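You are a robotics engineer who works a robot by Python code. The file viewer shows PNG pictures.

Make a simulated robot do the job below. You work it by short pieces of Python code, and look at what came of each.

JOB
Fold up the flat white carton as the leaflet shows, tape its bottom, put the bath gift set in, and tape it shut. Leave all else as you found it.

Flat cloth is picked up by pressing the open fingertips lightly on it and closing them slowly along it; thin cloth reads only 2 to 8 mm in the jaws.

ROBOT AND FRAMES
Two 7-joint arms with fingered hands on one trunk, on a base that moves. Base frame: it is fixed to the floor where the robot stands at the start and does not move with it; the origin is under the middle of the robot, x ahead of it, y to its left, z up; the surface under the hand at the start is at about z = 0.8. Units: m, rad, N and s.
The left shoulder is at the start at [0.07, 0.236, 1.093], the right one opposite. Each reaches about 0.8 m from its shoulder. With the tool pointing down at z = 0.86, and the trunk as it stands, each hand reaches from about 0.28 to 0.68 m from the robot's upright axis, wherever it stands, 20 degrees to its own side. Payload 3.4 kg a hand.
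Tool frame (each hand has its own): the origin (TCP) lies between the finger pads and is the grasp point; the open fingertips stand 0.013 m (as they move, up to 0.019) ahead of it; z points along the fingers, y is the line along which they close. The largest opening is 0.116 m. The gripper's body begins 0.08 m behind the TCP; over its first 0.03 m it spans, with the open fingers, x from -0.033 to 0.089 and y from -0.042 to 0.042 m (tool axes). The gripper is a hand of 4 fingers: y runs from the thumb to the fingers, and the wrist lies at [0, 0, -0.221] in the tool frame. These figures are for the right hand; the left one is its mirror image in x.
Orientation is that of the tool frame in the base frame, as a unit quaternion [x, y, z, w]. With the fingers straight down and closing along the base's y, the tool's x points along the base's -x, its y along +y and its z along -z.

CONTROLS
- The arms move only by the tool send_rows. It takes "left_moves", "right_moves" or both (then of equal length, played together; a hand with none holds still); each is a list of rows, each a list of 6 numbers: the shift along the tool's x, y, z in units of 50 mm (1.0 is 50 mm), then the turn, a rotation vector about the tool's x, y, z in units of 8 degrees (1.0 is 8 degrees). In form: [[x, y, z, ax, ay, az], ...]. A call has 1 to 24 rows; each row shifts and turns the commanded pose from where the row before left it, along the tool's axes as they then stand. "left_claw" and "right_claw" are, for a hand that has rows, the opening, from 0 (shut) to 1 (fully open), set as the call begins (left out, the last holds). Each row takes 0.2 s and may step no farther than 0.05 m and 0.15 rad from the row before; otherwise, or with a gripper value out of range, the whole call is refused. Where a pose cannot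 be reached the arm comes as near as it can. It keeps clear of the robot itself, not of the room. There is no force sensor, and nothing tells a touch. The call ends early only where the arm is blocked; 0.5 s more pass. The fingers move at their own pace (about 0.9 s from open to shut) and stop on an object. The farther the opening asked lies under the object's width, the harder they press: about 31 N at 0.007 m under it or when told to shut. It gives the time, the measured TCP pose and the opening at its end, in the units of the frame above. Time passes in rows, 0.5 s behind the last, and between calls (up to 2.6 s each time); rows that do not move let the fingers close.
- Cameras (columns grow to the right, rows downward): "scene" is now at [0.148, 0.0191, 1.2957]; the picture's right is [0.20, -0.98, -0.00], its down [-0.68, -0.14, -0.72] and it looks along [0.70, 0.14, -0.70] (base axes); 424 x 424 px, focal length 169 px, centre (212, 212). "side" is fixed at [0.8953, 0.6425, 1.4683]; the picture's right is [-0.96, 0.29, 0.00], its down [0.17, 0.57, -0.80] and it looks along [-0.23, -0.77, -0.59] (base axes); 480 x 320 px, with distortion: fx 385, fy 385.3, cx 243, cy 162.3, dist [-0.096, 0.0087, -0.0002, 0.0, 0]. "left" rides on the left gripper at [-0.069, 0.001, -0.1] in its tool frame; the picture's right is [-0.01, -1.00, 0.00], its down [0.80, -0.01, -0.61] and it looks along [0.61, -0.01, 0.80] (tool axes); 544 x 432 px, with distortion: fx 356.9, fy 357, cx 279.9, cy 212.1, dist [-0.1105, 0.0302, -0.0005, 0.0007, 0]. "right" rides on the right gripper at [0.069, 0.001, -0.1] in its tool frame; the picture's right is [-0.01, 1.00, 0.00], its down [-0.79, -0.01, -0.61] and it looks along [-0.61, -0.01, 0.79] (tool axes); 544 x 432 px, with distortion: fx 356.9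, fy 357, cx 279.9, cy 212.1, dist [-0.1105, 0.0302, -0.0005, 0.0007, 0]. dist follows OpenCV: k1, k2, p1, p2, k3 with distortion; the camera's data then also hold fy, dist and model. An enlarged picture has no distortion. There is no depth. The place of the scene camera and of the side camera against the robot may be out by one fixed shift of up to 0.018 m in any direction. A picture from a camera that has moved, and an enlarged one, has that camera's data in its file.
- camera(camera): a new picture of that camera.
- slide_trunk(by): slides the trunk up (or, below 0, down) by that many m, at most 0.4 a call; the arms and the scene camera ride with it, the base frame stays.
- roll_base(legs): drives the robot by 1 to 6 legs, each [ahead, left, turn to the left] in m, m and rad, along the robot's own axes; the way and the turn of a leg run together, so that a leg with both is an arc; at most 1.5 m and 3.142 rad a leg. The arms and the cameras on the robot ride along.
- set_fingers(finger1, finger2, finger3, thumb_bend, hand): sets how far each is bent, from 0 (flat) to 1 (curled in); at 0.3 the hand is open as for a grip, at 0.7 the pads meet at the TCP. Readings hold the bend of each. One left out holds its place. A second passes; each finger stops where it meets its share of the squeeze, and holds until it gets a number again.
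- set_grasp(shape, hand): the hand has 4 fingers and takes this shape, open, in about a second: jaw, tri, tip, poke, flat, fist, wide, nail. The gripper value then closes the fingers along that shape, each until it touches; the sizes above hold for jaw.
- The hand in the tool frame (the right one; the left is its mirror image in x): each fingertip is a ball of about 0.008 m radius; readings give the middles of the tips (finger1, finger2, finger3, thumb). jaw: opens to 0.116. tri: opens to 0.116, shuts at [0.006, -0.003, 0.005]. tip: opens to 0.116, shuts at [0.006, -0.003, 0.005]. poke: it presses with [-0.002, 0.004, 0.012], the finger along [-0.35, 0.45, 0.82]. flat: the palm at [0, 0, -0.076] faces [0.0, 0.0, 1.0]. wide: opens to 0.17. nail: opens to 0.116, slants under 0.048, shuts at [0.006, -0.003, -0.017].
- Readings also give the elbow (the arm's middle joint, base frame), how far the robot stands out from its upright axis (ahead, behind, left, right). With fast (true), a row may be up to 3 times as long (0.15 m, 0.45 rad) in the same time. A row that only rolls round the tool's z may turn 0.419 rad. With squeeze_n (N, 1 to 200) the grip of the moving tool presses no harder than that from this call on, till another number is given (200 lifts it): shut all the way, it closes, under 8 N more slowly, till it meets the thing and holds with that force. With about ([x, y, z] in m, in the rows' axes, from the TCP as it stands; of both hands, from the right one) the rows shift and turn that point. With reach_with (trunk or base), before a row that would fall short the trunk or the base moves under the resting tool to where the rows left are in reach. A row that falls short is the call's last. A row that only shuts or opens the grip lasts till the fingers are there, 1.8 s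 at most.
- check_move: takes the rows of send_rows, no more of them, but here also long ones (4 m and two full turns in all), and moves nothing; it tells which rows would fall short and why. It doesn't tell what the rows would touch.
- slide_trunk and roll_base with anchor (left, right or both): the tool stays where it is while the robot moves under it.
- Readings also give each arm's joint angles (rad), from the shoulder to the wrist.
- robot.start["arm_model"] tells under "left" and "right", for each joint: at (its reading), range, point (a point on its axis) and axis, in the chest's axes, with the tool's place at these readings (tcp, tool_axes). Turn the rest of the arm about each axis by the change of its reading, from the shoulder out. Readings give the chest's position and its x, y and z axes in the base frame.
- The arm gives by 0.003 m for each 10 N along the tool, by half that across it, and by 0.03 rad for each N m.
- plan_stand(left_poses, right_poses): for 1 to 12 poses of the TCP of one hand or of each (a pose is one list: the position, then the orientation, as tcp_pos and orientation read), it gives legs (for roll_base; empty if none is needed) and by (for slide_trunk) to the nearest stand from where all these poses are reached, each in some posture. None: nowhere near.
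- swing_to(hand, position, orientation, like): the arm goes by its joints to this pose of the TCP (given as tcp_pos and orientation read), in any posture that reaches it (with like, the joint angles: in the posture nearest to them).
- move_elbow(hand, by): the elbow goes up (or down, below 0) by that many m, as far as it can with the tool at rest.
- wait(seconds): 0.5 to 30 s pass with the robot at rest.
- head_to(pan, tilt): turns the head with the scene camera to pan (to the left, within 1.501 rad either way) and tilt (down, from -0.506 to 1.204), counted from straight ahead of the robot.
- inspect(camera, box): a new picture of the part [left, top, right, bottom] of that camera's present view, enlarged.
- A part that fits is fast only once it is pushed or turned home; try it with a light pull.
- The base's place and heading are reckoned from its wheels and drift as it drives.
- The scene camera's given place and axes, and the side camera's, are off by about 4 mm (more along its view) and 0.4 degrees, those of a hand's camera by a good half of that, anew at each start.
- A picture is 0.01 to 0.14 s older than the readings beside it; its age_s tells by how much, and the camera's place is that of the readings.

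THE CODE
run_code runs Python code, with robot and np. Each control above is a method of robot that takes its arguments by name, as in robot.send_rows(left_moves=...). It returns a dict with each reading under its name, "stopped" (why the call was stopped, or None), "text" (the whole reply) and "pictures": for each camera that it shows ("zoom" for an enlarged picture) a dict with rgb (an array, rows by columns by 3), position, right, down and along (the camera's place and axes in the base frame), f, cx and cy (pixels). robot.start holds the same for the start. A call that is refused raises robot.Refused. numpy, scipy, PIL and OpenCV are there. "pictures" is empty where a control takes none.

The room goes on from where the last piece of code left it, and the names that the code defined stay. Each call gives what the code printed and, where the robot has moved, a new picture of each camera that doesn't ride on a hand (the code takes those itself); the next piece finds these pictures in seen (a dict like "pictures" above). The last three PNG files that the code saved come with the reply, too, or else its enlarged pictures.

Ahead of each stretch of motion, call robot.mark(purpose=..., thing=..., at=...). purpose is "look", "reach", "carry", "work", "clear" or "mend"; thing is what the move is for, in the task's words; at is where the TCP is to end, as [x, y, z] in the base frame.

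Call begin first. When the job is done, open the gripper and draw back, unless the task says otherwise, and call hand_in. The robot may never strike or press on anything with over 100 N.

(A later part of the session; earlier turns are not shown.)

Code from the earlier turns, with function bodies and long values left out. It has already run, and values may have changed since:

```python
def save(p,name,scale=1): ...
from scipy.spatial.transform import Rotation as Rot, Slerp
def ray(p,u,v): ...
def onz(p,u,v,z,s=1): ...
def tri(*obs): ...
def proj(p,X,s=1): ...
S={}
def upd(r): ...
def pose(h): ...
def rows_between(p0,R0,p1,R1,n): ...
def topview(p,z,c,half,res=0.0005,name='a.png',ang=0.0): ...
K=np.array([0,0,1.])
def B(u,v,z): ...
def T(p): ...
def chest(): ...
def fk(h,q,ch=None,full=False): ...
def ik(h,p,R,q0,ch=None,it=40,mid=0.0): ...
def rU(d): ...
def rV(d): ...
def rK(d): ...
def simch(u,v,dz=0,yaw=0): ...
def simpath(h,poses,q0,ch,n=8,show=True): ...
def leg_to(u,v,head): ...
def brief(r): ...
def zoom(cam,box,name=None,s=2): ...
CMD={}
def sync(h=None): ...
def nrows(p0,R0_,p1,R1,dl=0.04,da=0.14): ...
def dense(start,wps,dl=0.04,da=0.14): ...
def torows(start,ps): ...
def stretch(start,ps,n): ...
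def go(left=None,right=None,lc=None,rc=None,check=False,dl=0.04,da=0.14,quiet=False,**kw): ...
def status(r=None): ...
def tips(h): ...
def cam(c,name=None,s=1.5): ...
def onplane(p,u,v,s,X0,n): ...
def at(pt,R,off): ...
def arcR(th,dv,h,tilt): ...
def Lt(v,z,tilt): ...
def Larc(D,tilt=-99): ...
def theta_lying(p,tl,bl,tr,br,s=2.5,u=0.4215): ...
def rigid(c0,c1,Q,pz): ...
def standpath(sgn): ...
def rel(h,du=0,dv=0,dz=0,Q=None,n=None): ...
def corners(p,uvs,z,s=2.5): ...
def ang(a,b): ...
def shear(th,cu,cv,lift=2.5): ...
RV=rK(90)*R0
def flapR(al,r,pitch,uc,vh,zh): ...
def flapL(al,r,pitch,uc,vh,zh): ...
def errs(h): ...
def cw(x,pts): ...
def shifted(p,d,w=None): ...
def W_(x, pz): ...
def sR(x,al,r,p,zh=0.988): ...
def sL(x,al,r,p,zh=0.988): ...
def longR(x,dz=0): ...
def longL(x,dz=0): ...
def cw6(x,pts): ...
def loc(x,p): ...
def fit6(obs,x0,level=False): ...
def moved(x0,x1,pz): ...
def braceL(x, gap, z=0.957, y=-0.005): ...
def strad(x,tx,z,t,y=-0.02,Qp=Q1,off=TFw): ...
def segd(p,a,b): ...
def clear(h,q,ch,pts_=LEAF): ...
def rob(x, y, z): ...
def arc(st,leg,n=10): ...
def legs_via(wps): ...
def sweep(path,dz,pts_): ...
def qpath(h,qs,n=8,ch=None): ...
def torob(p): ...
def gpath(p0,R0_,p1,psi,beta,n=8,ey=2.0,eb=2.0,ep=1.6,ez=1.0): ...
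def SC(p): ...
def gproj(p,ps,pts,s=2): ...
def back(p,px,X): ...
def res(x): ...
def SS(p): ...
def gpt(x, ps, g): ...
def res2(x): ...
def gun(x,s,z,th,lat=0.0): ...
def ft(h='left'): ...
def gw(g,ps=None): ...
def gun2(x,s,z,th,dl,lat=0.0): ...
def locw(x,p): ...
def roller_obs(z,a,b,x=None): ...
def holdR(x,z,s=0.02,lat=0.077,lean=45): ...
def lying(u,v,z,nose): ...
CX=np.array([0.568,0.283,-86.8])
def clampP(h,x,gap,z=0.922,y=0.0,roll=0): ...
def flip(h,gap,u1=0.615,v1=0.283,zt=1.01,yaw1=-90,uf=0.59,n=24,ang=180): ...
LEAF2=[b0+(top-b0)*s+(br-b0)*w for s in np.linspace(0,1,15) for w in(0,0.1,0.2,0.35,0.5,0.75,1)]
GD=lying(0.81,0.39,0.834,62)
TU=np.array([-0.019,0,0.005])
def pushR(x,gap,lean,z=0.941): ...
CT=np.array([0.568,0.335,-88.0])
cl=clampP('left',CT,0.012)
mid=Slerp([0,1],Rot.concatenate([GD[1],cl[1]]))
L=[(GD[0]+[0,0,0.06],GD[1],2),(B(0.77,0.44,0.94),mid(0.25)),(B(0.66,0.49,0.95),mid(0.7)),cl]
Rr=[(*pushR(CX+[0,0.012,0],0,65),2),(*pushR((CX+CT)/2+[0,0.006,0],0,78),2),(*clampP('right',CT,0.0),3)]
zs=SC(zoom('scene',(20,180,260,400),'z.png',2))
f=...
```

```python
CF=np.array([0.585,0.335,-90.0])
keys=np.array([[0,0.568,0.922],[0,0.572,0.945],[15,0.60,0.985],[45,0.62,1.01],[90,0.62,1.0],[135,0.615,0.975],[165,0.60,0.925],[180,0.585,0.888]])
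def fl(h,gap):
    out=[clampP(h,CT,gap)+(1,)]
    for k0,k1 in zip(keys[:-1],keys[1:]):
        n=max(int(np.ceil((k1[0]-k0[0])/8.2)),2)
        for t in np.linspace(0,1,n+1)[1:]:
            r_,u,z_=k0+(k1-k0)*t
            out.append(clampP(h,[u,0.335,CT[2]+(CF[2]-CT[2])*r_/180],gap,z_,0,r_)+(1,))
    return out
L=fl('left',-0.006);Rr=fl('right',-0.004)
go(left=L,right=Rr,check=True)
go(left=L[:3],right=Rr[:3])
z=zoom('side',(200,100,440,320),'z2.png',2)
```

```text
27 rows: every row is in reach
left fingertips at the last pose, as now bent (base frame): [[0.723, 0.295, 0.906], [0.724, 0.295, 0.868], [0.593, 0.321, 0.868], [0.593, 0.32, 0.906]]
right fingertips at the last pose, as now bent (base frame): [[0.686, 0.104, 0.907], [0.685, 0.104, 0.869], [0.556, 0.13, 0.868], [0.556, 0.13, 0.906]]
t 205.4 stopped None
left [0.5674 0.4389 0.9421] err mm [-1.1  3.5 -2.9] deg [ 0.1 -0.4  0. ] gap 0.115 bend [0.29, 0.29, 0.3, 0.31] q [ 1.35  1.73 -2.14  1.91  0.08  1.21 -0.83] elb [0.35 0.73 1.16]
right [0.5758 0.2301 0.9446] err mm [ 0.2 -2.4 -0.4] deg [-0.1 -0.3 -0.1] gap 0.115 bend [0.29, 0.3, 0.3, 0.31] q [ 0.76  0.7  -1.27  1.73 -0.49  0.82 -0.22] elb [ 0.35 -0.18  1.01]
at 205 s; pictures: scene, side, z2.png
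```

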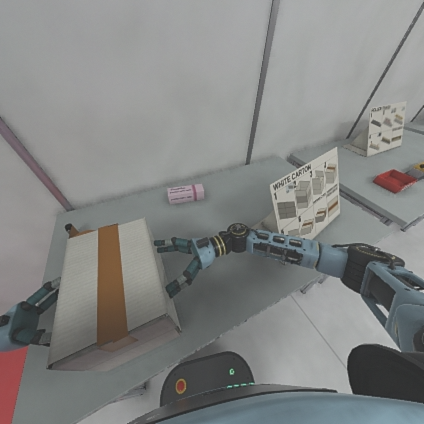

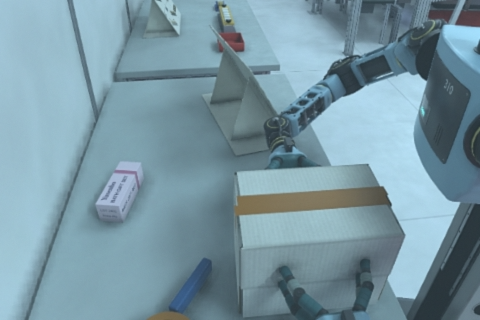

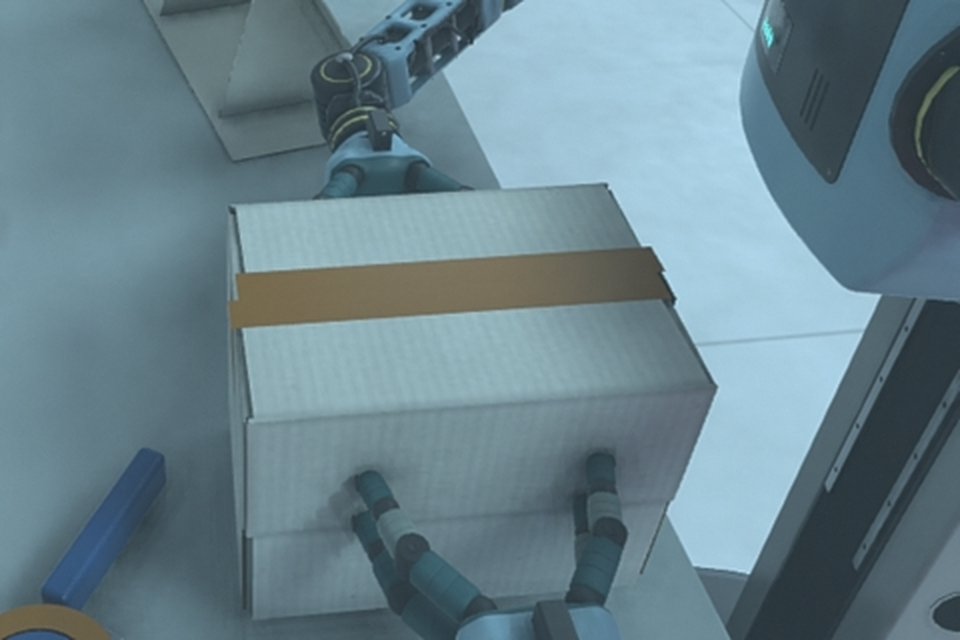

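```python
go(left=L[3:],right=Rr[3:])
zs=SC(zoom('scene',(20,180,260,400),'z.png',2))
z=zoom('side',(200,130,440,320),'z2.png',2)
```

```text
t 210.9 stopped None
left [0.5854 0.4388 0.8868] err mm [ 0.4  3.3 -1.2] deg [-0.1 -0.4  0. ] gap 0.1151 bend [0.3, 0.3, 0.3, 0.3] q [ 0.92  1.49 -1.84  1.67  0.19  1.28  2.17] elb [0.41 0.72 1.13]
right [0.5848 0.2293 0.8863] err mm [-0.2 -3.2 -1.7] deg [ 0.1 -0.3 -0.2] gap 0.1157 bend [0.3, 0.3, 0.3, 0.3] q [ 1.18  0.6  -1.96  1.56  0.28  0.84  2.28] elb [ 0.41 -0.18  1.06]
at 211 s; pictures: scene, side, z.png, z2.png
```

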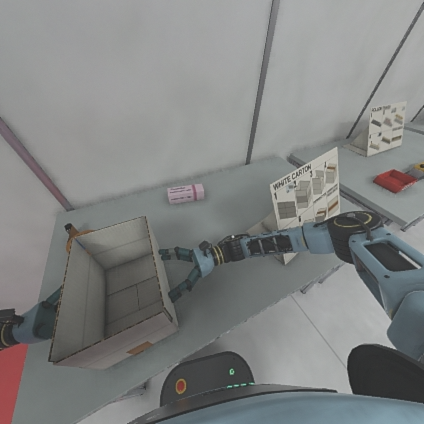

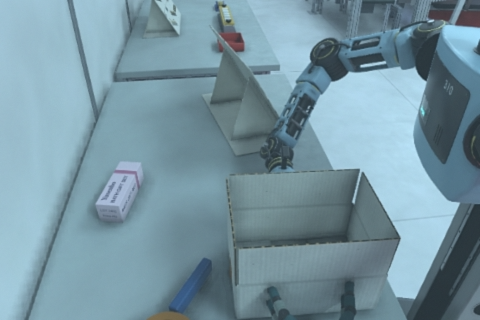

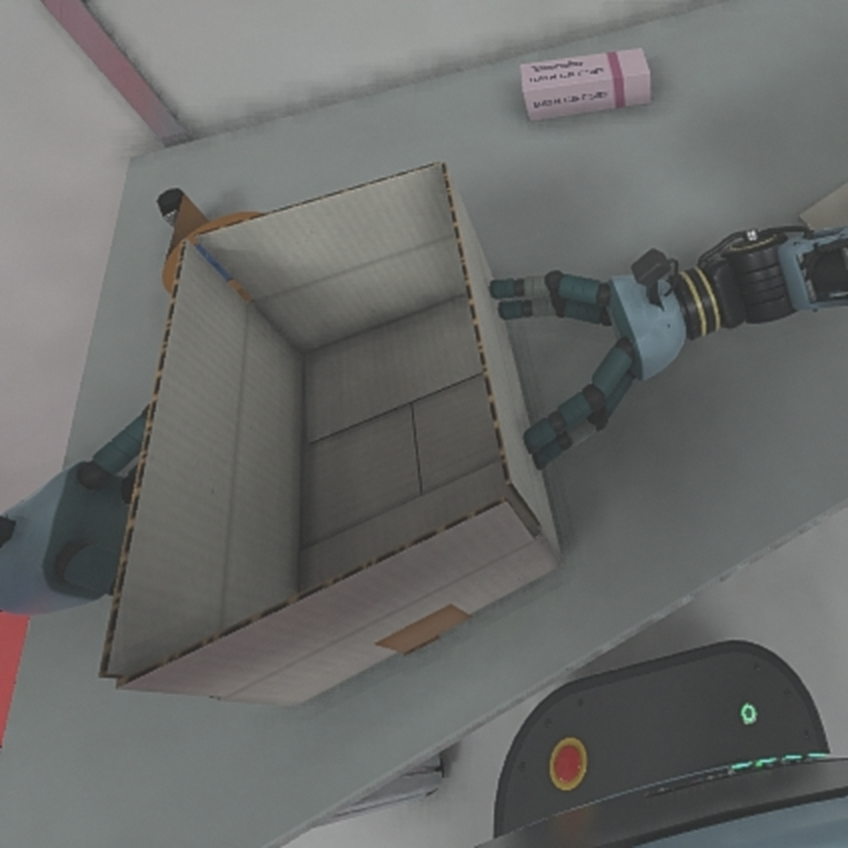

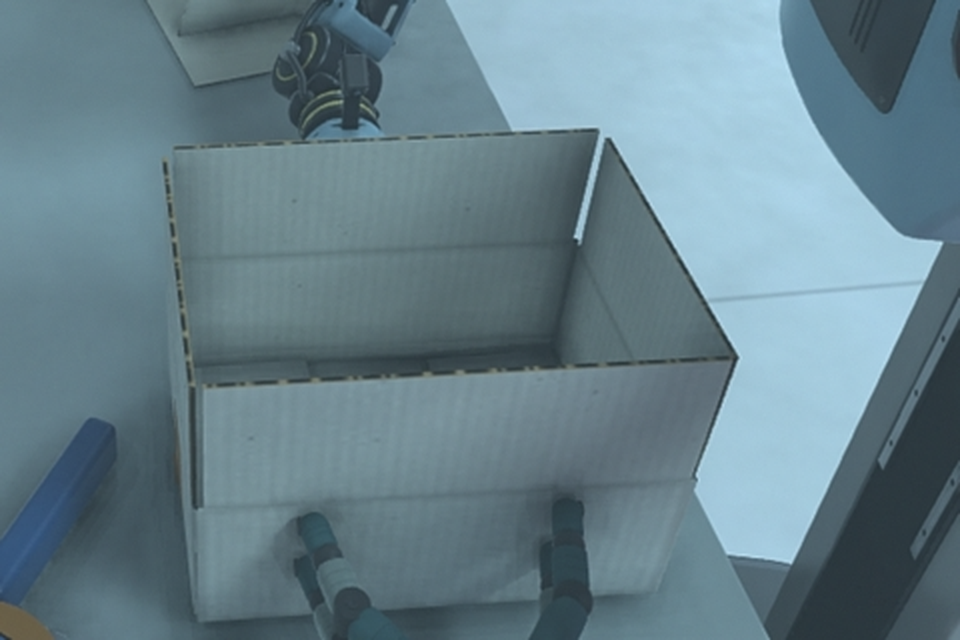

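```python
go(left=[clampP('left',CF,-0.006,0.8755,0,180)+(2,)],right=[clampP('right',CF,-0.004,0.8755,0,180)+(2,)],quiet=True)
robot.mark(purpose='clear',thing='carton',at=clampP('right',CF,0.025,0.89,0,180)[0].tolist())
go(left=[clampP('left',CF,0.003,0.876,0,180)+(2,),clampP('left',CF,0.03,0.89,0,180)+(1,)],right=[clampP('right',CF,0.005,0.876,0,180)+(2,),clampP('right',CF,0.025,0.89,0,180)+(1,)])
zs=SC(zoom('scene',(30,200,210,380),'z.png',2))
zg=SC(zoom('scene',(155,165,215,225),'a.png',2))
z=zoom('side',(80,150,170,230),'z2.png',2)
```

```text
t 213.4 stopped None
left [0.585  0.4723 0.8881] err mm [-0.   0.8 -1.9] deg [-0.1 -0.1 -0.3] gap 0.1156 bend [0.3, 0.3, 0.3, 0.3] q [ 0.9   1.51 -1.84  1.58  0.18  1.39  2.18] elb [0.4  0.72 1.13]
right [0.5839 0.2034 0.8894] err mm [-1.1 -0.1 -0.6] deg [ 0.1 -0.2  0.1] gap 0.1153 bend [0.29, 0.3, 0.3, 0.3] q [ 1.2   0.66 -1.98  1.56  0.26  0.89  2.3 ] elb [ 0.41 -0.19  1.07]
at 213 s; pictures: scene, side, z.png, a.png, z2.png
```

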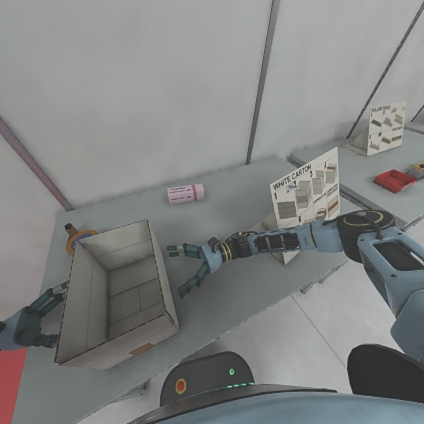

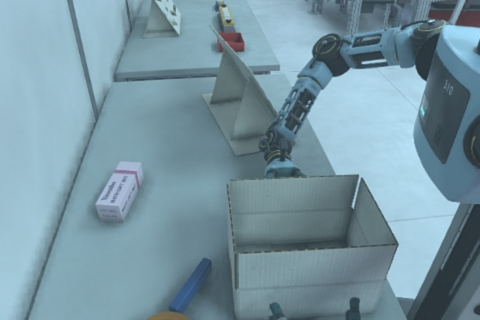

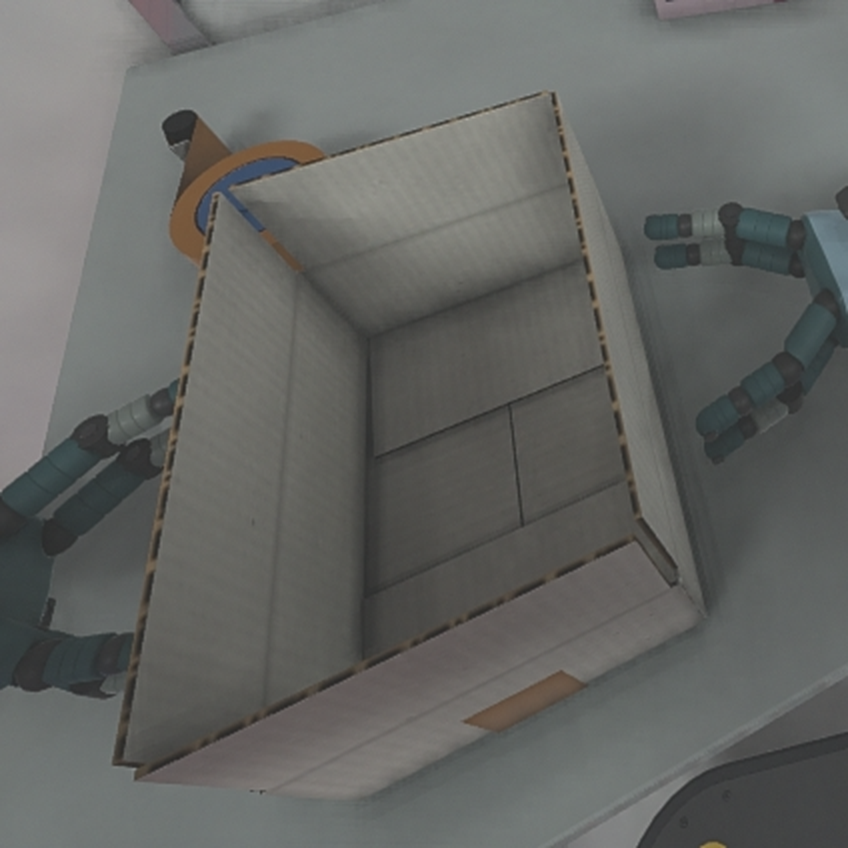

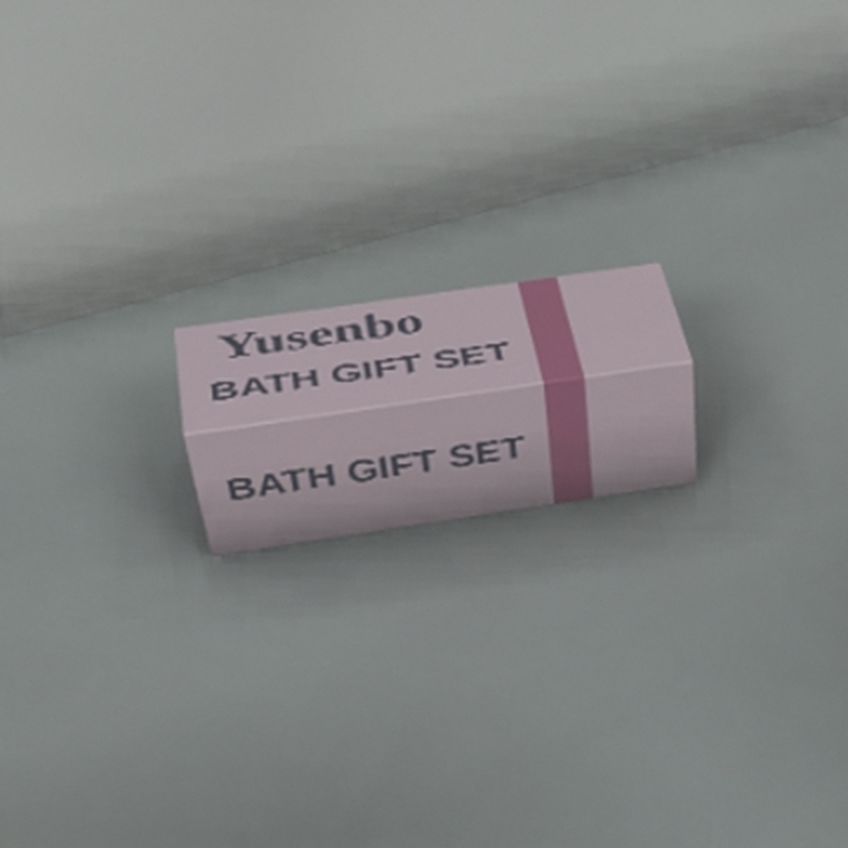

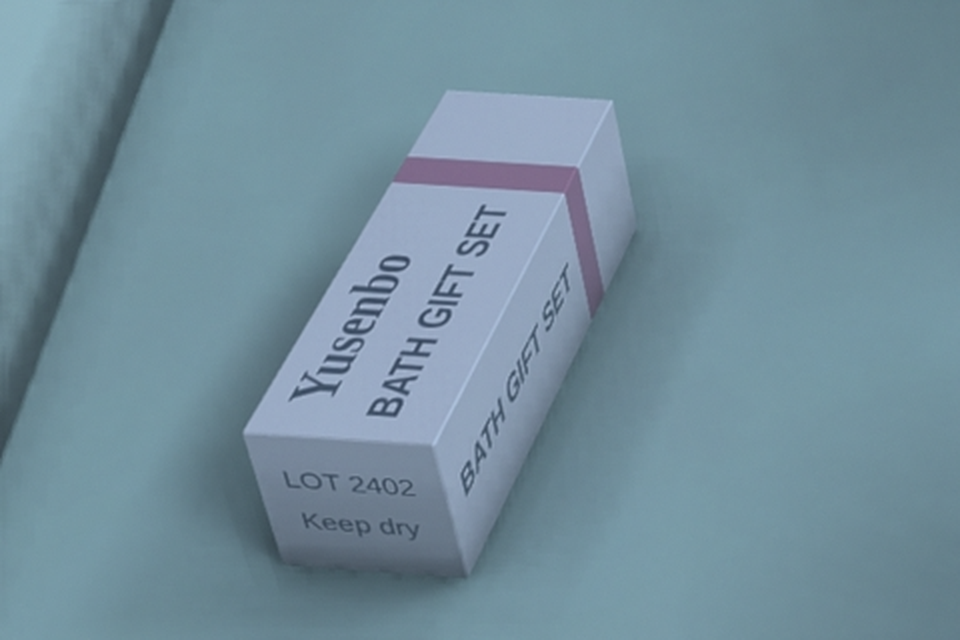

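```python
gc=[onz(zg,*a,0.854,2) for a in[(174,328),(659,263),(693,360),(185,432)]]
print([T(x) for x in gc]);print('bottom',T(onz(zg,211,554,0.8,2)),T(onz(zg,696,483,0.8,2)))
GC=np.mean(gc,0);d=T(gc[0]+gc[3]-gc[1]-gc[2]);GA=np.degrees(np.arctan2(d[1],d[0]));print(T(GC),GA,np.linalg.norm(d)/2,np.linalg.norm(gc[0]-gc[3]))
for a,zz in[((114,764),0.993),((216,194),0.993),((552,92),0.993),((640,520),0.993),((681,583),0.903),((252,791),0.903),((707,615),0.80),((358,798),0.80)]: print(a,T(onz(zs,*a,zz,2)))
def downR(ang,tilt=0):   # right hand down; camera (+x) towards work angle ang; tilt points the fingers away from the robot
    x=B(np.cos(np.radians(ang)),np.sin(np.radians(ang)),0);return rV(-tilt)*Rot.from_matrix(np.c_[x,np.cross(-K,x),-K])
PRp=rob(0.42,-0.22,1.13);QRp=downR(-90-11.6-20,15)
qn=simpath('right',[(PRp,QRp)],[1.9,1.0,-1.45,1.9,-1.25,1.6,1.2],chest())
Rr=qpath('right',[(np.array(S['right_joint angles'])*0.55+qn*0.45)+[0.12,0.08,0,0,0,0,0],qn],4)
for p,R in Rr: print(np.round(T(p),2),'vmax',round(max(T(p+R.apply(t))[1] for t in [(0.019,0.074,0.01),(-0.019,0.074,0.01),(0.019,-0.074,0.01),(-0.019,-0.074,0.01),(0.089,0,-0.1)]),3),np.round(T(R.apply([0,0,1])),2))
for st in[(0.26,0.21,35),(0.26,0.19,40)]:
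    ch=simch(st[0],st[1],0.072,st[2])
    q=simpath('right',[(GC+[0,0,0.1],downR(GA-180)),(GC-[0,0,0.02],downR(GA-180))],qn,ch);print(clear('right',q,ch,LEAF2))
    q=simpath('right',[(B(0.85,0.12,1.03),downR(GA-160)),(B(0.585,0.335,1.06),downR(0)),(B(0.585,0.335,0.84),downR(0))],q,ch)
```

```text
[array([1.0298, 0.1411, 0.854 ]), array([ 1.0025, -0.0267,  0.854 ]), array([ 0.946 , -0.0182,  0.854 ]), array([0.9732, 0.1497, 0.854 ])]
bottom [0.9729 0.1503 0.8   ] [ 0.9447 -0.0174  0.8   ]
[0.9879 0.0615 0.854 ] 80.78250431281035 0.17003423583007055 0.057217115537000325
(114, 764) [0.4536 0.4244 0.993 ]
(216, 194) [0.7073 0.4236 0.993 ]
(552, 92) [0.7149 0.2431 0.993 ]
(640, 520) [0.4589 0.2424 0.993 ]
(681, 583) [0.4533 0.2403 0.903 ]
(252, 791) [0.4495 0.4246 0.903 ]
(707, 615) [0.4577 0.2395 0.8   ]
(358, 798) [0.4506 0.4252 0.8   ]
right [ 0.5713 -0.0536  1.13  ] q [ 2.02  1.1  -1.47  2.09 -1.33  1.72  1.37] err 0.000 elbow [ 0.31 -0.25  1.24]
[0.58 0.18 0.94] vmax 0.204 [-0.13  0.99 -0.04]
[0.58 0.16 0.99] vmax 0.192 [-0.24  0.96 -0.14]
[0.57 0.14 1.02] vmax 0.177 [-0.3  0.9 -0.3]
[0.56 0.1  1.05] vmax 0.156 [-0.3   0.82 -0.49]
[0.55 0.07 1.05] vmax 0.135 [-0.27  0.66 -0.7 ]
[0.55 0.04 1.07] vmax 0.101 [-0.15  0.46 -0.87]
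[ 0.56 -0.01  1.09] vmax 0.055 [ 0.04  0.24 -0.97]
[ 0.57 -0.05  1.13] vmax 0.001 [ 0.26  0.   -0.97]
right [0.9879 0.0615 0.954 ] q [ 1.68  1.1  -1.73  0.97 -1.5   1.55  0.63] err 0.000 elbow [ 0.7  -0.05  1.18]
right [0.9879 0.0615 0.834 ] q [ 1.42  1.03 -1.76  0.85 -1.42  1.28  0.58] err 0.000 elbow [ 0.71 -0.03  1.14]
0.1212960731564219
right [0.85 0.12 1.03] q [ 1.86  1.37 -1.64  1.75 -1.47  1.77  0.81] err 0.000 elbow [ 0.67 -0.11  1.19]
right [0.585 0.335 1.06 ] q [ 1.92  0.66 -1.53  2.13 -1.19  1.64  0.52] err 0.000 elbow [0.71 0.06 1.25]
right [0.585 0.335 0.84 ] q [ 1.56  0.62 -1.92  2.14 -1.78  1.28  0.59] err 0.000 elbow [0.72 0.08 1.15]
right [0.9879 0.0615 0.954 ] q [ 1.71  1.24 -1.74  1.08 -1.51  1.56  0.69] err 0.000 elbow [ 0.71 -0.07  1.18]
right [0.9879 0.0615 0.834 ] q [ 1.45  1.17 -1.81  0.98 -1.41  1.26  0.65] err 0.000 elbow [ 0.72 -0.05  1.14]
0.11692695512745316
right [0.85 0.12 1.03] q [ 1.86  1.48 -1.62  1.81 -1.48  1.8   0.85] err 0.000 elbow [ 0.68 -0.12  1.18]
right [0.585 0.335 1.06 ] q [ 1.93  0.71 -1.54  2.14 -1.19  1.65  0.57] err 0.000 elbow [0.73 0.07 1.25]
right [0.585 0.335 0.84 ] q [ 1.55  0.67 -1.92  2.15 -1.78  1.28  0.64] err 0.000 elbow [0.74 0.09 1.15]
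at 213 s; pictures: none, as the robot has not moved
```

```python
CX=np.array([0.583,0.333,-90.0])
def downL(ang,tilt=0):   # left hand down; camera (-x) towards work angle ang
    x=-B(np.cos(np.radians(ang)),np.sin(np.radians(ang)),0);return rV(-tilt)*Rot.from_matrix(np.c_[x,np.cross(-K,x),-K])
PLp=rob(0.42,0.33,1.07);QLp=downL(90+6,10)
qn2=simpath('left',[(PLp,QLp)],[1.9,1.2,-1.5,1.9,-1.3,1.6,0.8],chest())
L=qpath('left',[(np.array(S['left_joint angles'])*0.55+qn2*0.45)+[0.1,0.08,0,0,0,0,0],qn2],4)
for p,R in L: print(np.round(T(p),2),'vmin',round(min(T(p+R.apply(t))[1] for t in [(0.019,0.074,0.01),(-0.019,0.074,0.01),(0.019,-0.074,0.01),(-0.019,-0.074,0.01),(-0.089,0,-0.1)]),3),np.round(T(R.apply([0,0,1])),2))
go(left=L,right=Rr,check=True,dl=0.048,da=0.148)
```

```text
left [0.6822 0.4851 1.07  ] q [ 1.94  1.36 -1.57  2.06 -1.47  1.75  1.01] err 0.000 elbow [0.45 0.7  1.2 ]
[0.58 0.45 0.92] vmin 0.427 [-0.2  -0.98 -0.03]
[0.58 0.44 0.95] vmin 0.404 [-0.36 -0.92 -0.13]
[0.58 0.44 0.97] vmin 0.392 [-0.46 -0.84 -0.29]
[0.58 0.45 0.98] vmin 0.39 [-0.49 -0.73 -0.47]
[0.59 0.45 0.99] vmin 0.391 [-0.47 -0.55 -0.69]
[0.62 0.46 1.  ] vmin 0.406 [-0.34 -0.36 -0.87]
[0.65 0.47 1.02] vmin 0.431 [-0.11 -0.17 -0.98]
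[0.69 0.49 1.07] vmin 0.458 [ 0.17 -0.   -0.98]
24 rows: every row is in reach
left fingertips at the last pose, as now bent (base frame): [[0.705, 0.365, 1.053], [0.702, 0.327, 1.053], [0.83, 0.315, 1.076], [0.834, 0.352, 1.076]]
right fingertips at the last pose, as now bent (base frame): [[0.492, -0.135, 1.104], [0.517, -0.108, 1.111], [0.61, -0.198, 1.139], [0.585, -0.226, 1.134]]
at 213 s; pictures: scene, side
```

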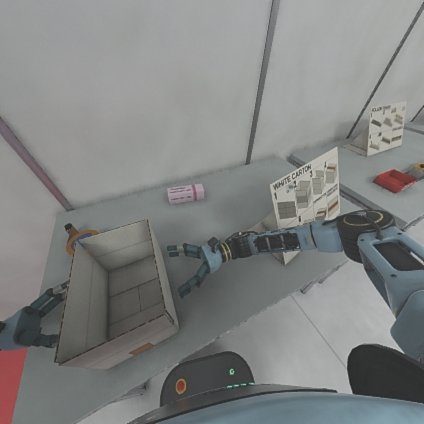

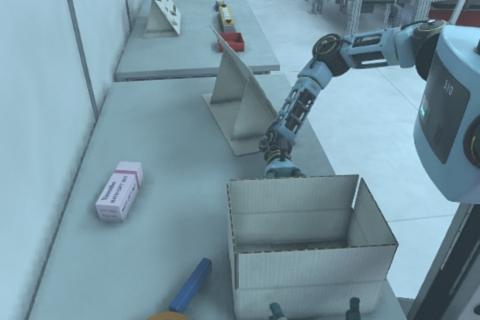

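```python
HP=[(a,b,c) for a in(0.027,-0.027) for b,c in((0.074,0.012),(-0.074,0.012),(0.06,-0.04),(-0.06,-0.04))]
def boxd(x,p,top=0.995):
    l=locw(x,p);d=np.maximum(np.abs(l[:2])-[0.093,0.134],0);return np.linalg.norm(np.r_[d,max(l[2]-top,0)])
def audit(h,path,ch=None,q=None):
    ch=chest() if ch is None else ch;q=S[h+'_joint angles'] if q is None else q;sg=1 if h=='right' else -1;o=[]
    for w in path:
        p,R=w[:2];q,e,el=ik(h,p,R,q,ch)
        o.append((round(min(boxd(CX,p+R.apply(t)) for t in HP+[(sg*0.089,0,-0.09)]),3),round(float(clear(h,q,ch,LEAF2)),3),round(e,3)))
    print(h,o,np.round(q,2));return q
L=[(B(u,v,z_),w[1]) for w,(u,v,z_) in zip(L,[(0.585,0.485,0.92),(0.585,0.50,0.955),(0.59,0.51,0.985),(0.60,0.515,1.01),(0.615,0.515,1.03),(0.635,0.51,1.05),(0.66,0.50,1.06),(0.682,0.485,1.07)])]
Rr=[(B(u,v,z_),w[1]) for w,(u,v,z_) in zip(Rr,[(0.575,0.20,0.94),(0.56,0.195,0.995),(0.55,0.185,1.04),(0.55,0.155,1.07),(0.55,0.115,1.09),(0.555,0.065,1.105),(0.562,0.01,1.12),(0.571,-0.054,1.13)])]
audit('left',L);audit('right',Rr)
go(left=L,right=Rr,check=True,dl=0.048,da=0.148)
```

```text
left [(np.float64(0.032), 0.617, 0.0), (np.float64(0.033), 0.628, 0.0), (np.float64(0.043), 0.634, 0.0), (np.float64(0.069), 0.636, 0.0), (np.float64(0.083), 0.633, 0.0), (np.float64(0.086), 0.627, 0.0), (np.float64(0.072), 0.616, 0.0), (np.float64(0.056), 0.602, 0.0)] [ 1.66  1.35 -1.26  2.07 -1.51  1.8   1.01]
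right [(np.float64(0.018), 0.079, 0.0), (np.float64(0.028), 0.088, 0.0), (np.float64(0.071), 0.106, 0.0), (np.float64(0.108), 0.143, 0.0), (np.float64(0.152), 0.19, 0.0), (np.float64(0.173), 0.195, 0.0), (np.float64(0.206), 0.161, 0.0), (np.float64(0.257), 0.116, 0.0)] [ 2.32  1.09 -1.8   2.09 -1.24  1.6   1.34]
24 rows: every row is in reach
left fingertips at the last pose, as now bent (base frame): [[0.701, 0.366, 1.052], [0.698, 0.328, 1.053], [0.827, 0.316, 1.076], [0.83, 0.353, 1.075]]
right fingertips at the last pose, as now bent (base frame): [[0.489, -0.135, 1.107], [0.515, -0.108, 1.113], [0.607, -0.197, 1.142], [0.582, -0.225, 1.136]]
at 213 s; pictures: scene, side
```

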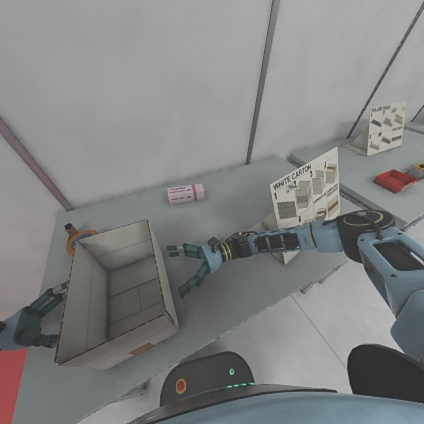

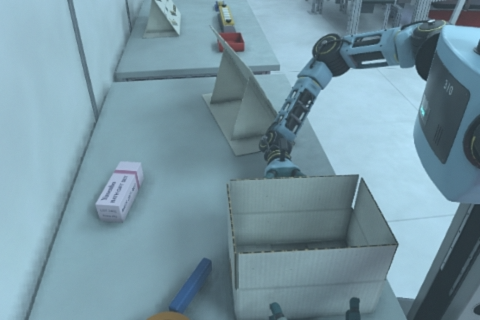

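```python
robot.mark(purpose='reach',thing='bath gift set',at=(GC-[0,0,0.02]).tolist())
go(left=L,right=Rr,lc=0.62,rc=0.82,dl=0.048,da=0.148)
ps=SS(cam('side'));hd=S['robot x, y, heading'][2];lf=np.array([-np.sin(hd),np.cos(hd),0])
for lat in(0.0,0.06,0.1):
    print(lat,[np.round(torob(onplane(ps,a,b,1,rob(0,lat,1),lf)),3) for a,b in[(414,130),(420,160),(446,196),(470,203)]])
legs,path=legs_via([(0.255,0.205,37)]);print(legs,sweep(path,0,LEAF2))
```

```text
t 219.6 stopped None
left [0.6798 0.484  1.0676] err mm [-2.2 -1.  -2.4] deg [ 0.1  0.1 -0. ] gap 0.0714 bend [0.45, 0.45, 0.45, 0.46] q [ 1.54  1.37 -1.14  2.09 -1.52  1.81  1.02] elb [0.46 0.7  1.18]
right [ 0.5698 -0.0549  1.1283] err mm [-1.2 -0.9 -1.7] deg [ 0.1 -0.   0.1] gap 0.0958 bend [0.37, 0.37, 0.37, 0.37] q [ 2.27  1.11 -1.75  2.11 -1.26  1.61  1.36] elb [ 0.29 -0.26  1.26]
0.0 [array([0.152, 0.   , 1.078]), array([0.121, 0.   , 1.009]), array([0.038, 0.   , 0.921]), array([-0.021,  0.   ,  0.907])]
0.06 [array([0.176, 0.06 , 1.112]), array([0.147, 0.06 , 1.05 ]), array([0.072, 0.06 , 0.97 ]), array([0.019, 0.06 , 0.957])]
0.1 [array([0.192, 0.1  , 1.135]), array([0.165, 0.1  , 1.077]), array([0.095, 0.1  , 1.002]), array([0.045, 0.1  , 0.99 ])]
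[[0.04157872786682378, -0.05324780024741878, 0.8488042885105485]] {'left': np.float64(0.637), 'right': np.float64(0.126)}
at 220 s; pictures: scene, side
```

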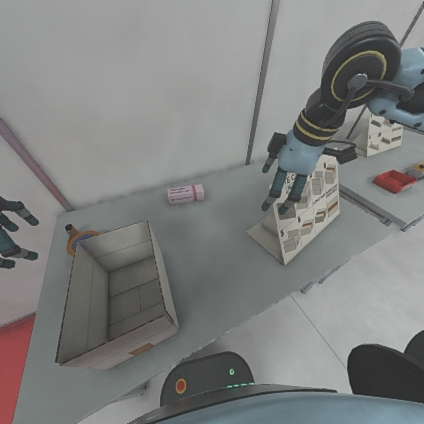

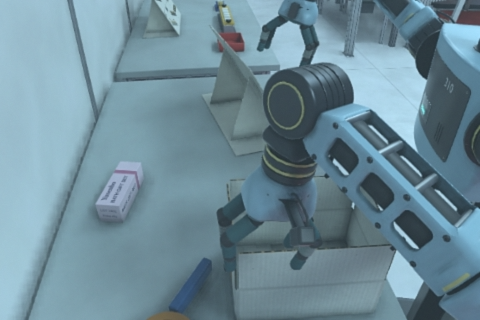

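```python
r=upd(robot.roll_base(legs=legs));sync();brief(r)
QG=downR(GA-180)
Rr=[(GC+[0,0,0.0]+B(-0.10,0.05,0.19),Slerp([0,1],Rot.concatenate([CMD['right'][1],QG]))(0.7)),(GC+[0,0,0.075],QG)]
audit('right',dense(CMD['right'],Rr)[::2])
go(right=Rr,check=True)
if not r['stopped']:
    go(right=Rr)
    pr=cam('right','r.png',1.5)
```

```text
t 222.3 stopped None
left [0.3902 0.7182 1.068 ] gap 0.0714 q [1.538, 1.367, -1.141, 2.094, -1.52, 1.813, 1.021] elbow [0.08 0.69 1.18]
right [0.7188 0.277  1.1297] gap 0.0958 q [2.276, 1.112, -1.747, 2.115, -1.26, 1.616, 1.358] elbow [ 0.68 -0.06  1.26]
base [0.2578 0.2061] 37.0 chest z 1.1701
right [(np.float64(0.097), 0.176, 0.0), (np.float64(0.08), 0.151, 0.0), (np.float64(0.094), 0.137, 0.0), (np.float64(0.144), 0.131, 0.0), (np.float64(0.181), 0.132, 0.0), (np.float64(0.224), 0.14, 0.0)] [ 1.91  1.21 -2.04  1.18 -1.4   1.46  0.71]
12 rows: every row is in reach
right fingertips at the last pose, as now bent (base frame): [[0.924, -0.133, 0.923], [0.937, -0.097, 0.923], [1.04, -0.136, 0.923], [1.027, -0.172, 0.923]]
t 225.3 stopped None
left [0.3917 0.7169 1.0691] err mm [ 1.5 -1.3  1.1] deg [0. 0. 0.] gap 0.0714 bend [0.45, 0.45, 0.45, 0.46] q [ 1.54  1.37 -1.14  2.09 -1.52  1.82  1.02] elb [0.08 0.7  1.18]
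right [0.9877 0.061  0.9277] err mm [-0.2 -0.4 -1.3] deg [ 0.4 -0.1  0. ] gap 0.0958 bend [0.37, 0.37, 0.37, 0.37] q [ 1.81  1.14 -2.02  1.01 -1.36  1.42  0.63] elb [ 0.7  -0.05  1.19]
at 225 s; pictures: scene, side, r.png
```

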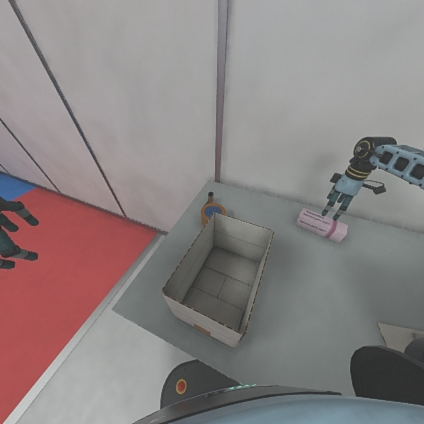

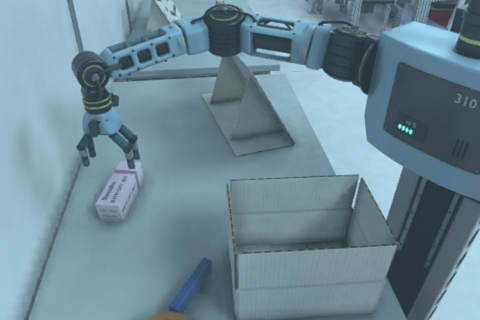

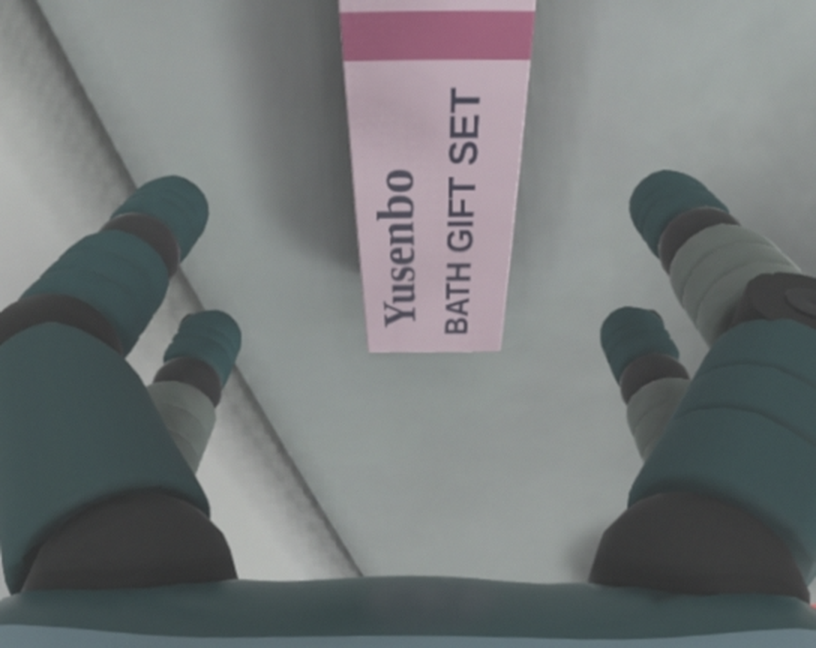

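```python
g=[onz(pr,*a,0.854,1.5) for a in[(369,352),(500,350),(339,2),(536,2)]]
print([T(x) for x in g])
e=(g[0]+g[1])/2;d=e-(g[2]+g[3])/2;d/=np.linalg.norm(d);GC2=e-d*0.085;GA2=np.degrees(np.arctan2(*T(d)[1::-1]));print(T(GC2),GA2)
QG=downR(GA2-180);PGf=np.r_[GC2[:2],0.833]
go(right=[(PGf+[0,0,0.04],QG,2),(PGf,QG,2)],quiet=True)
go(right=[(PGf,QG,1)],rc=0.3)
print(S['right_fingertips'])
zs=SC(zoom('scene',(150,205,290,350),'z.png',2))
pr=cam('right','r.png',1.0)
```

```text
[array([1.0239, 0.1388, 0.854 ]), array([0.9682, 0.1472, 0.854 ]), array([1.0028, 0.007 , 0.854 ]), array([0.9467, 0.0164, 0.854 ])]
[0.9824 0.0591 0.854 ] 80.79537149969164
t 229.1 stopped None
left [0.3913 0.7181 1.0692] err mm [ 1.  -0.1  1.2] deg [0. 0. 0.] gap 0.0714 bend [0.45, 0.45, 0.45, 0.46] q [ 1.54  1.37 -1.14  2.09 -1.52  1.82  1.02] elb [0.08 0.69 1.18]
right [0.9829 0.0591 0.8324] err mm [ 0.5  0.1 -0.6] deg [ 0.4 -0.1  0.1] gap 0.0511 bend [0.43, 0.43, 0.62, 0.59] q [ 1.57  1.1  -2.02  0.95 -1.29  1.2   0.6 ] elb [ 0.71 -0.04  1.15]
[[0.0191, 0.0472, 0.0062], [-0.0196, 0.048, 0.0055], [-0.0193, -0.0202, 0.0025], [0.0186, -0.0209, 0.0037]]
at 229 s; pictures: scene, side, z.png, r.png
```

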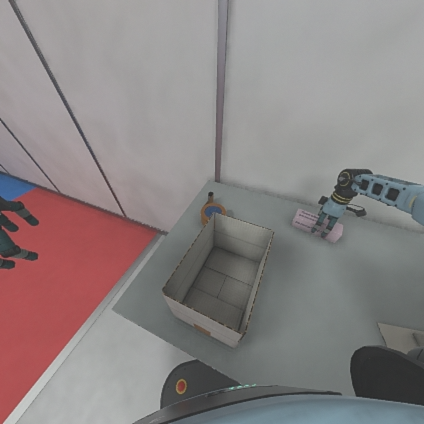

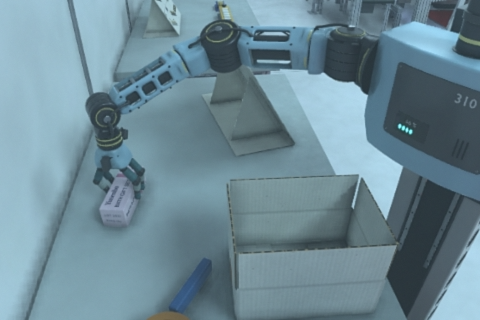

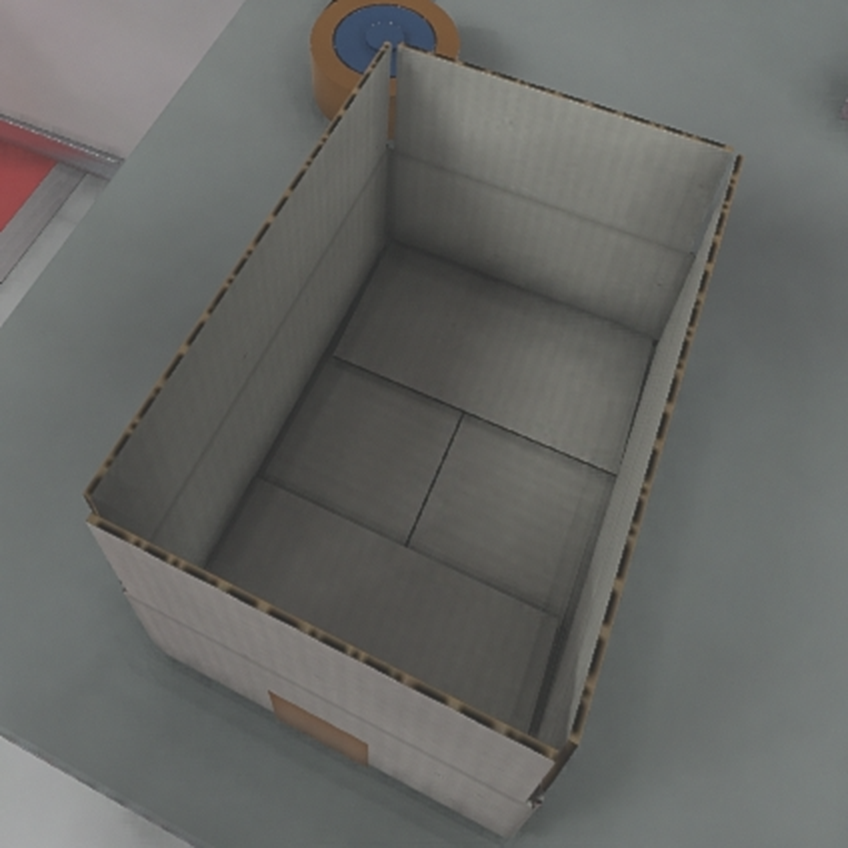

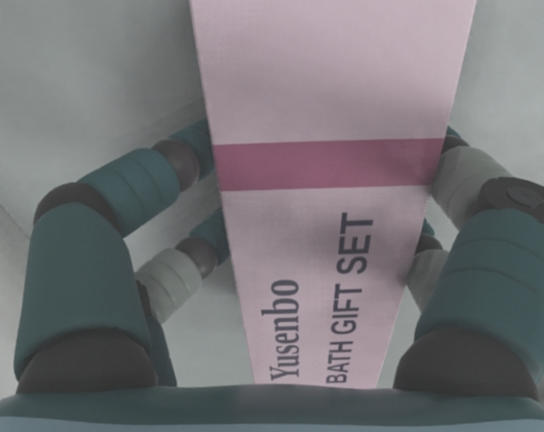

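```python
z=zoom('side',(80,150,170,240),'z2.png',2)
za=SC(zoom('scene',(285,185,365,265),'a.png',2))
print(tips('right'));print(np.round(proj(za,[B(*t) for t in tips('right')],2)))
for a in[(85,497),(388,42),(741,157),(574,743)]: print(T(onz(zs,*a,0.993,2)))
print(T(onz(zs,462,413,0.805,2)),T(onz(zs,408,545,0.805,2)))
```

```text
[[0.9333 0.0478 0.8261]
 [0.9386 0.0861 0.827 ]
 [1.0059 0.075  0.83  ]
 [1.0006 0.0375 0.8286]]
[[399. 530.]
 [290. 483.]
 [332. 369.]
 [434. 411.]]
[0.4546 0.4218 0.993 ]
[0.7105 0.4211 0.993 ]
[0.7143 0.2389 0.993 ]
[0.4603 0.2405 0.993 ]
[0.6253 0.331  0.805 ] [0.5468 0.3298 0.805 ]
at 229 s; pictures: z2.png, a.png
```

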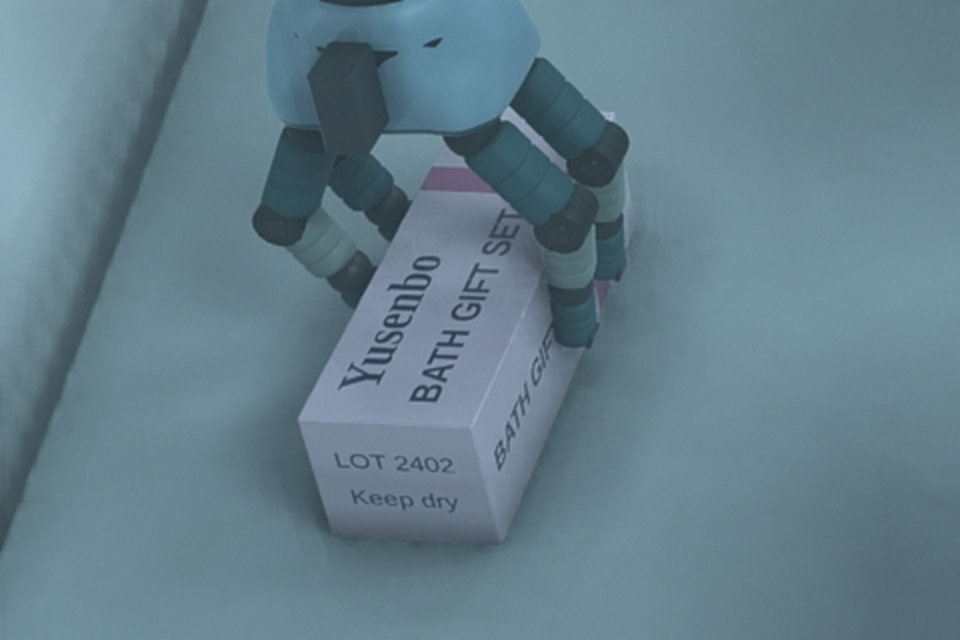

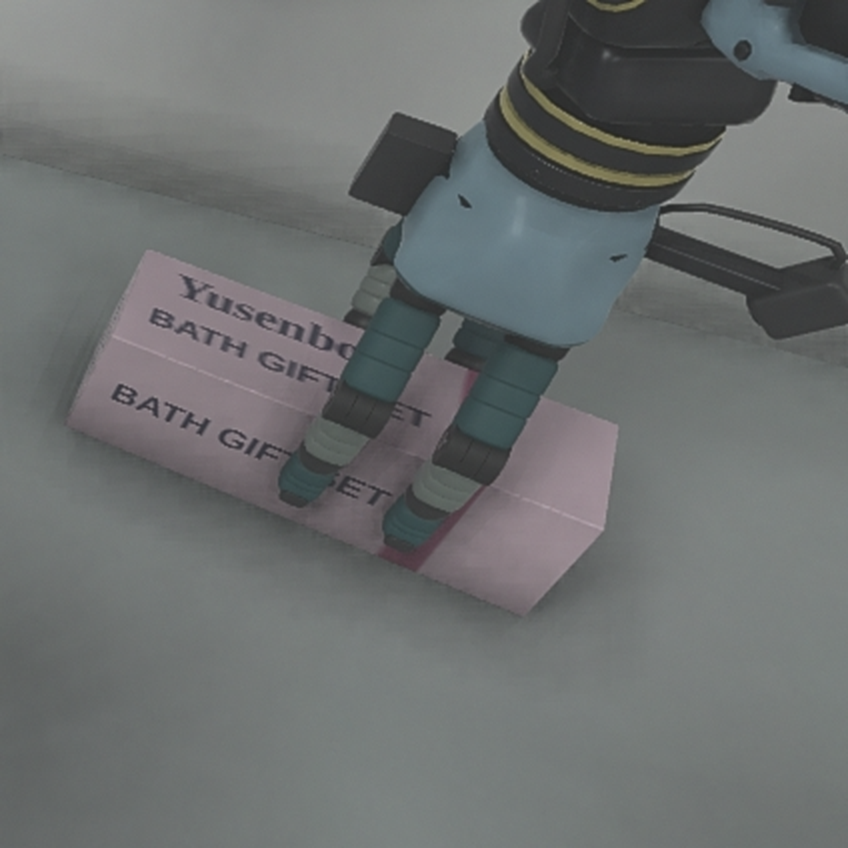

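```python
CX=np.array([0.585,0.3305,-90.0])
PD=B(0.585,0.337,0.840)
robot.mark(purpose='carry',thing='bath gift set',at=PD.tolist())
Rr=[(PGf+[0,0,0.02],QG,2),(B(0.96,0.07,0.93),downR(-92)),(B(0.85,0.14,1.045),downR(-62)),(B(0.70,0.27,1.07),downR(-22)),(B(0.60,0.33,1.06),downR(-2)),(B(0.585,0.337,1.02),downR(0)),(B(0.585,0.337,0.86),downR(0),4),(PD,downR(0),2)]
audit('right',Rr[:5]);go(right=Rr,check=True)
go(right=Rr,dl=0.045)
print(S['right_fingertips'])
zs=SC(zoom('scene',(150,205,290,350),'z.png',2))
```

```text
right [(np.float64(0.24), 0.129, 0.0), (np.float64(0.217), 0.131, 0.0), (np.float64(0.127), 0.138, 0.0), (np.float64(0.063), 0.194, 0.0), (np.float64(0.053), 0.237, 0.0)] [ 2.11  0.72 -1.73  2.13 -1.13  1.53  0.47]
27 rows: every row is in reach
right fingertips at the last pose, as now bent (base frame): [[0.651, 0.166, 0.833], [0.613, 0.172, 0.832], [0.627, 0.239, 0.836], [0.664, 0.232, 0.836]]
t 234.3 stopped None
left [0.392  0.7182 1.0676] err mm [ 1.7  0.  -0.4] deg [-0.1  0.  -0. ] gap 0.0714 bend [0.45, 0.45, 0.45, 0.46] q [ 1.54  1.37 -1.14  2.1  -1.52  1.82  1.02] elb [0.08 0.69 1.18]
right [0.5865 0.3383 0.8406] err mm [1.5 1.3 0.6] deg [-0.1  0.2 -0.1] gap 0.0506 bend [0.43, 0.43, 0.62, 0.59] q [ 1.7   0.58 -2.07  2.14 -1.71  1.16  0.63] elb [0.72 0.1  1.19]
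[[0.0191, 0.0472, 0.0062], [-0.0192, 0.0472, 0.0064], [-0.0193, -0.0202, 0.0025], [0.0199, -0.0202, 0.0027]]
at 234 s; pictures: scene, side, z.png
```

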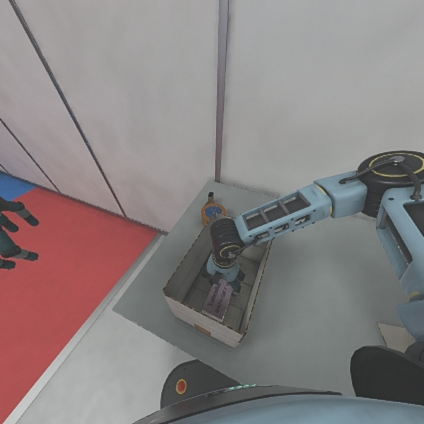

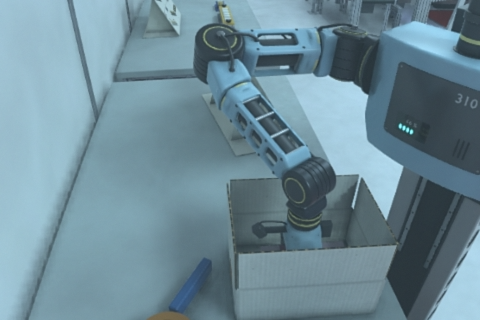

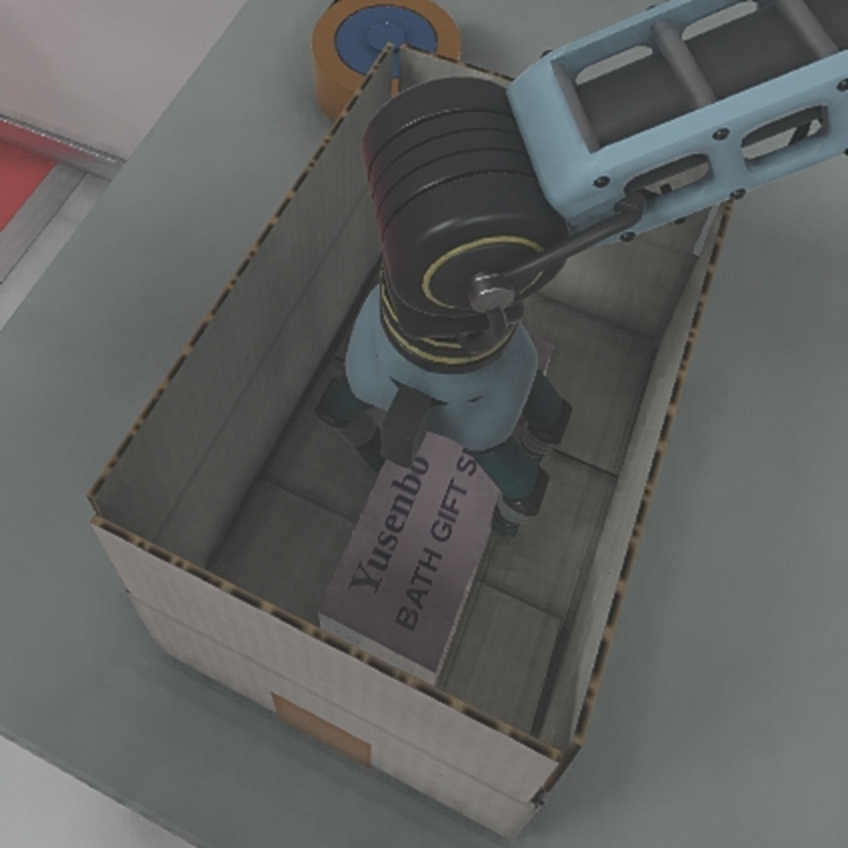

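```python
robot.mark(purpose='clear',thing='bath gift set',at=B(0.585,0.33,1.11).tolist())
go(right=[(B(0.585,0.335,0.8385),downR(0),1)],quiet=True)
go(right=[(B(0.585,0.333,0.839),downR(0),2)],rc=0.86,quiet=True)
go(right=[(B(0.585,0.331,0.90),downR(0),2),(B(0.585,0.33,1.03),downR(0),3),(B(0.60,0.32,1.11),downR(-15),2)])
zs=SC(zoom('scene',(150,205,290,350),'z.png',2))
legs,path=legs_via([(0.12,0.315,-20)])
CP2=np.vstack([cw(CX,[(sx*0.093,y,0.995) for y in np.linspace(-0.134,0.134,7)]) for sx in(1,0,-1)])
print(legs,sweep(path,0,CP2),sweep(path,0,LEAF2),sweep(path[-1:],-0.06,CP2))
```

```text
t 238.9 stopped None
left [0.3921 0.7183 1.0676] err mm [ 1.8  0.1 -0.4] deg [-0.1  0.  -0. ] gap 0.0714 bend [0.45, 0.45, 0.45, 0.46] q [ 1.54  1.37 -1.14  2.09 -1.52  1.81  1.02] elb [0.08 0.69 1.18]
right [0.6039 0.3206 1.1084] err mm [ 3.9  0.6 -1.6] deg [ 0.5 -0.1  0.1] gap 0.1001 bend [0.36, 0.35, 0.36, 0.36] q [ 2.2   0.76 -1.67  2.09 -1.02  1.63  0.66] elb [0.7  0.03 1.29]
[[-0.12538811134101027, 0.13342475239697058, -0.9940333851262195]] {'left': np.float64(0.099), 'right': np.float64(0.117)} {'left': np.float64(0.603), 'right': np.float64(0.234)} {'left': np.float64(0.065), 'right': np.float64(0.164)}
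at 239 s; pictures: scene, side, z.png
```

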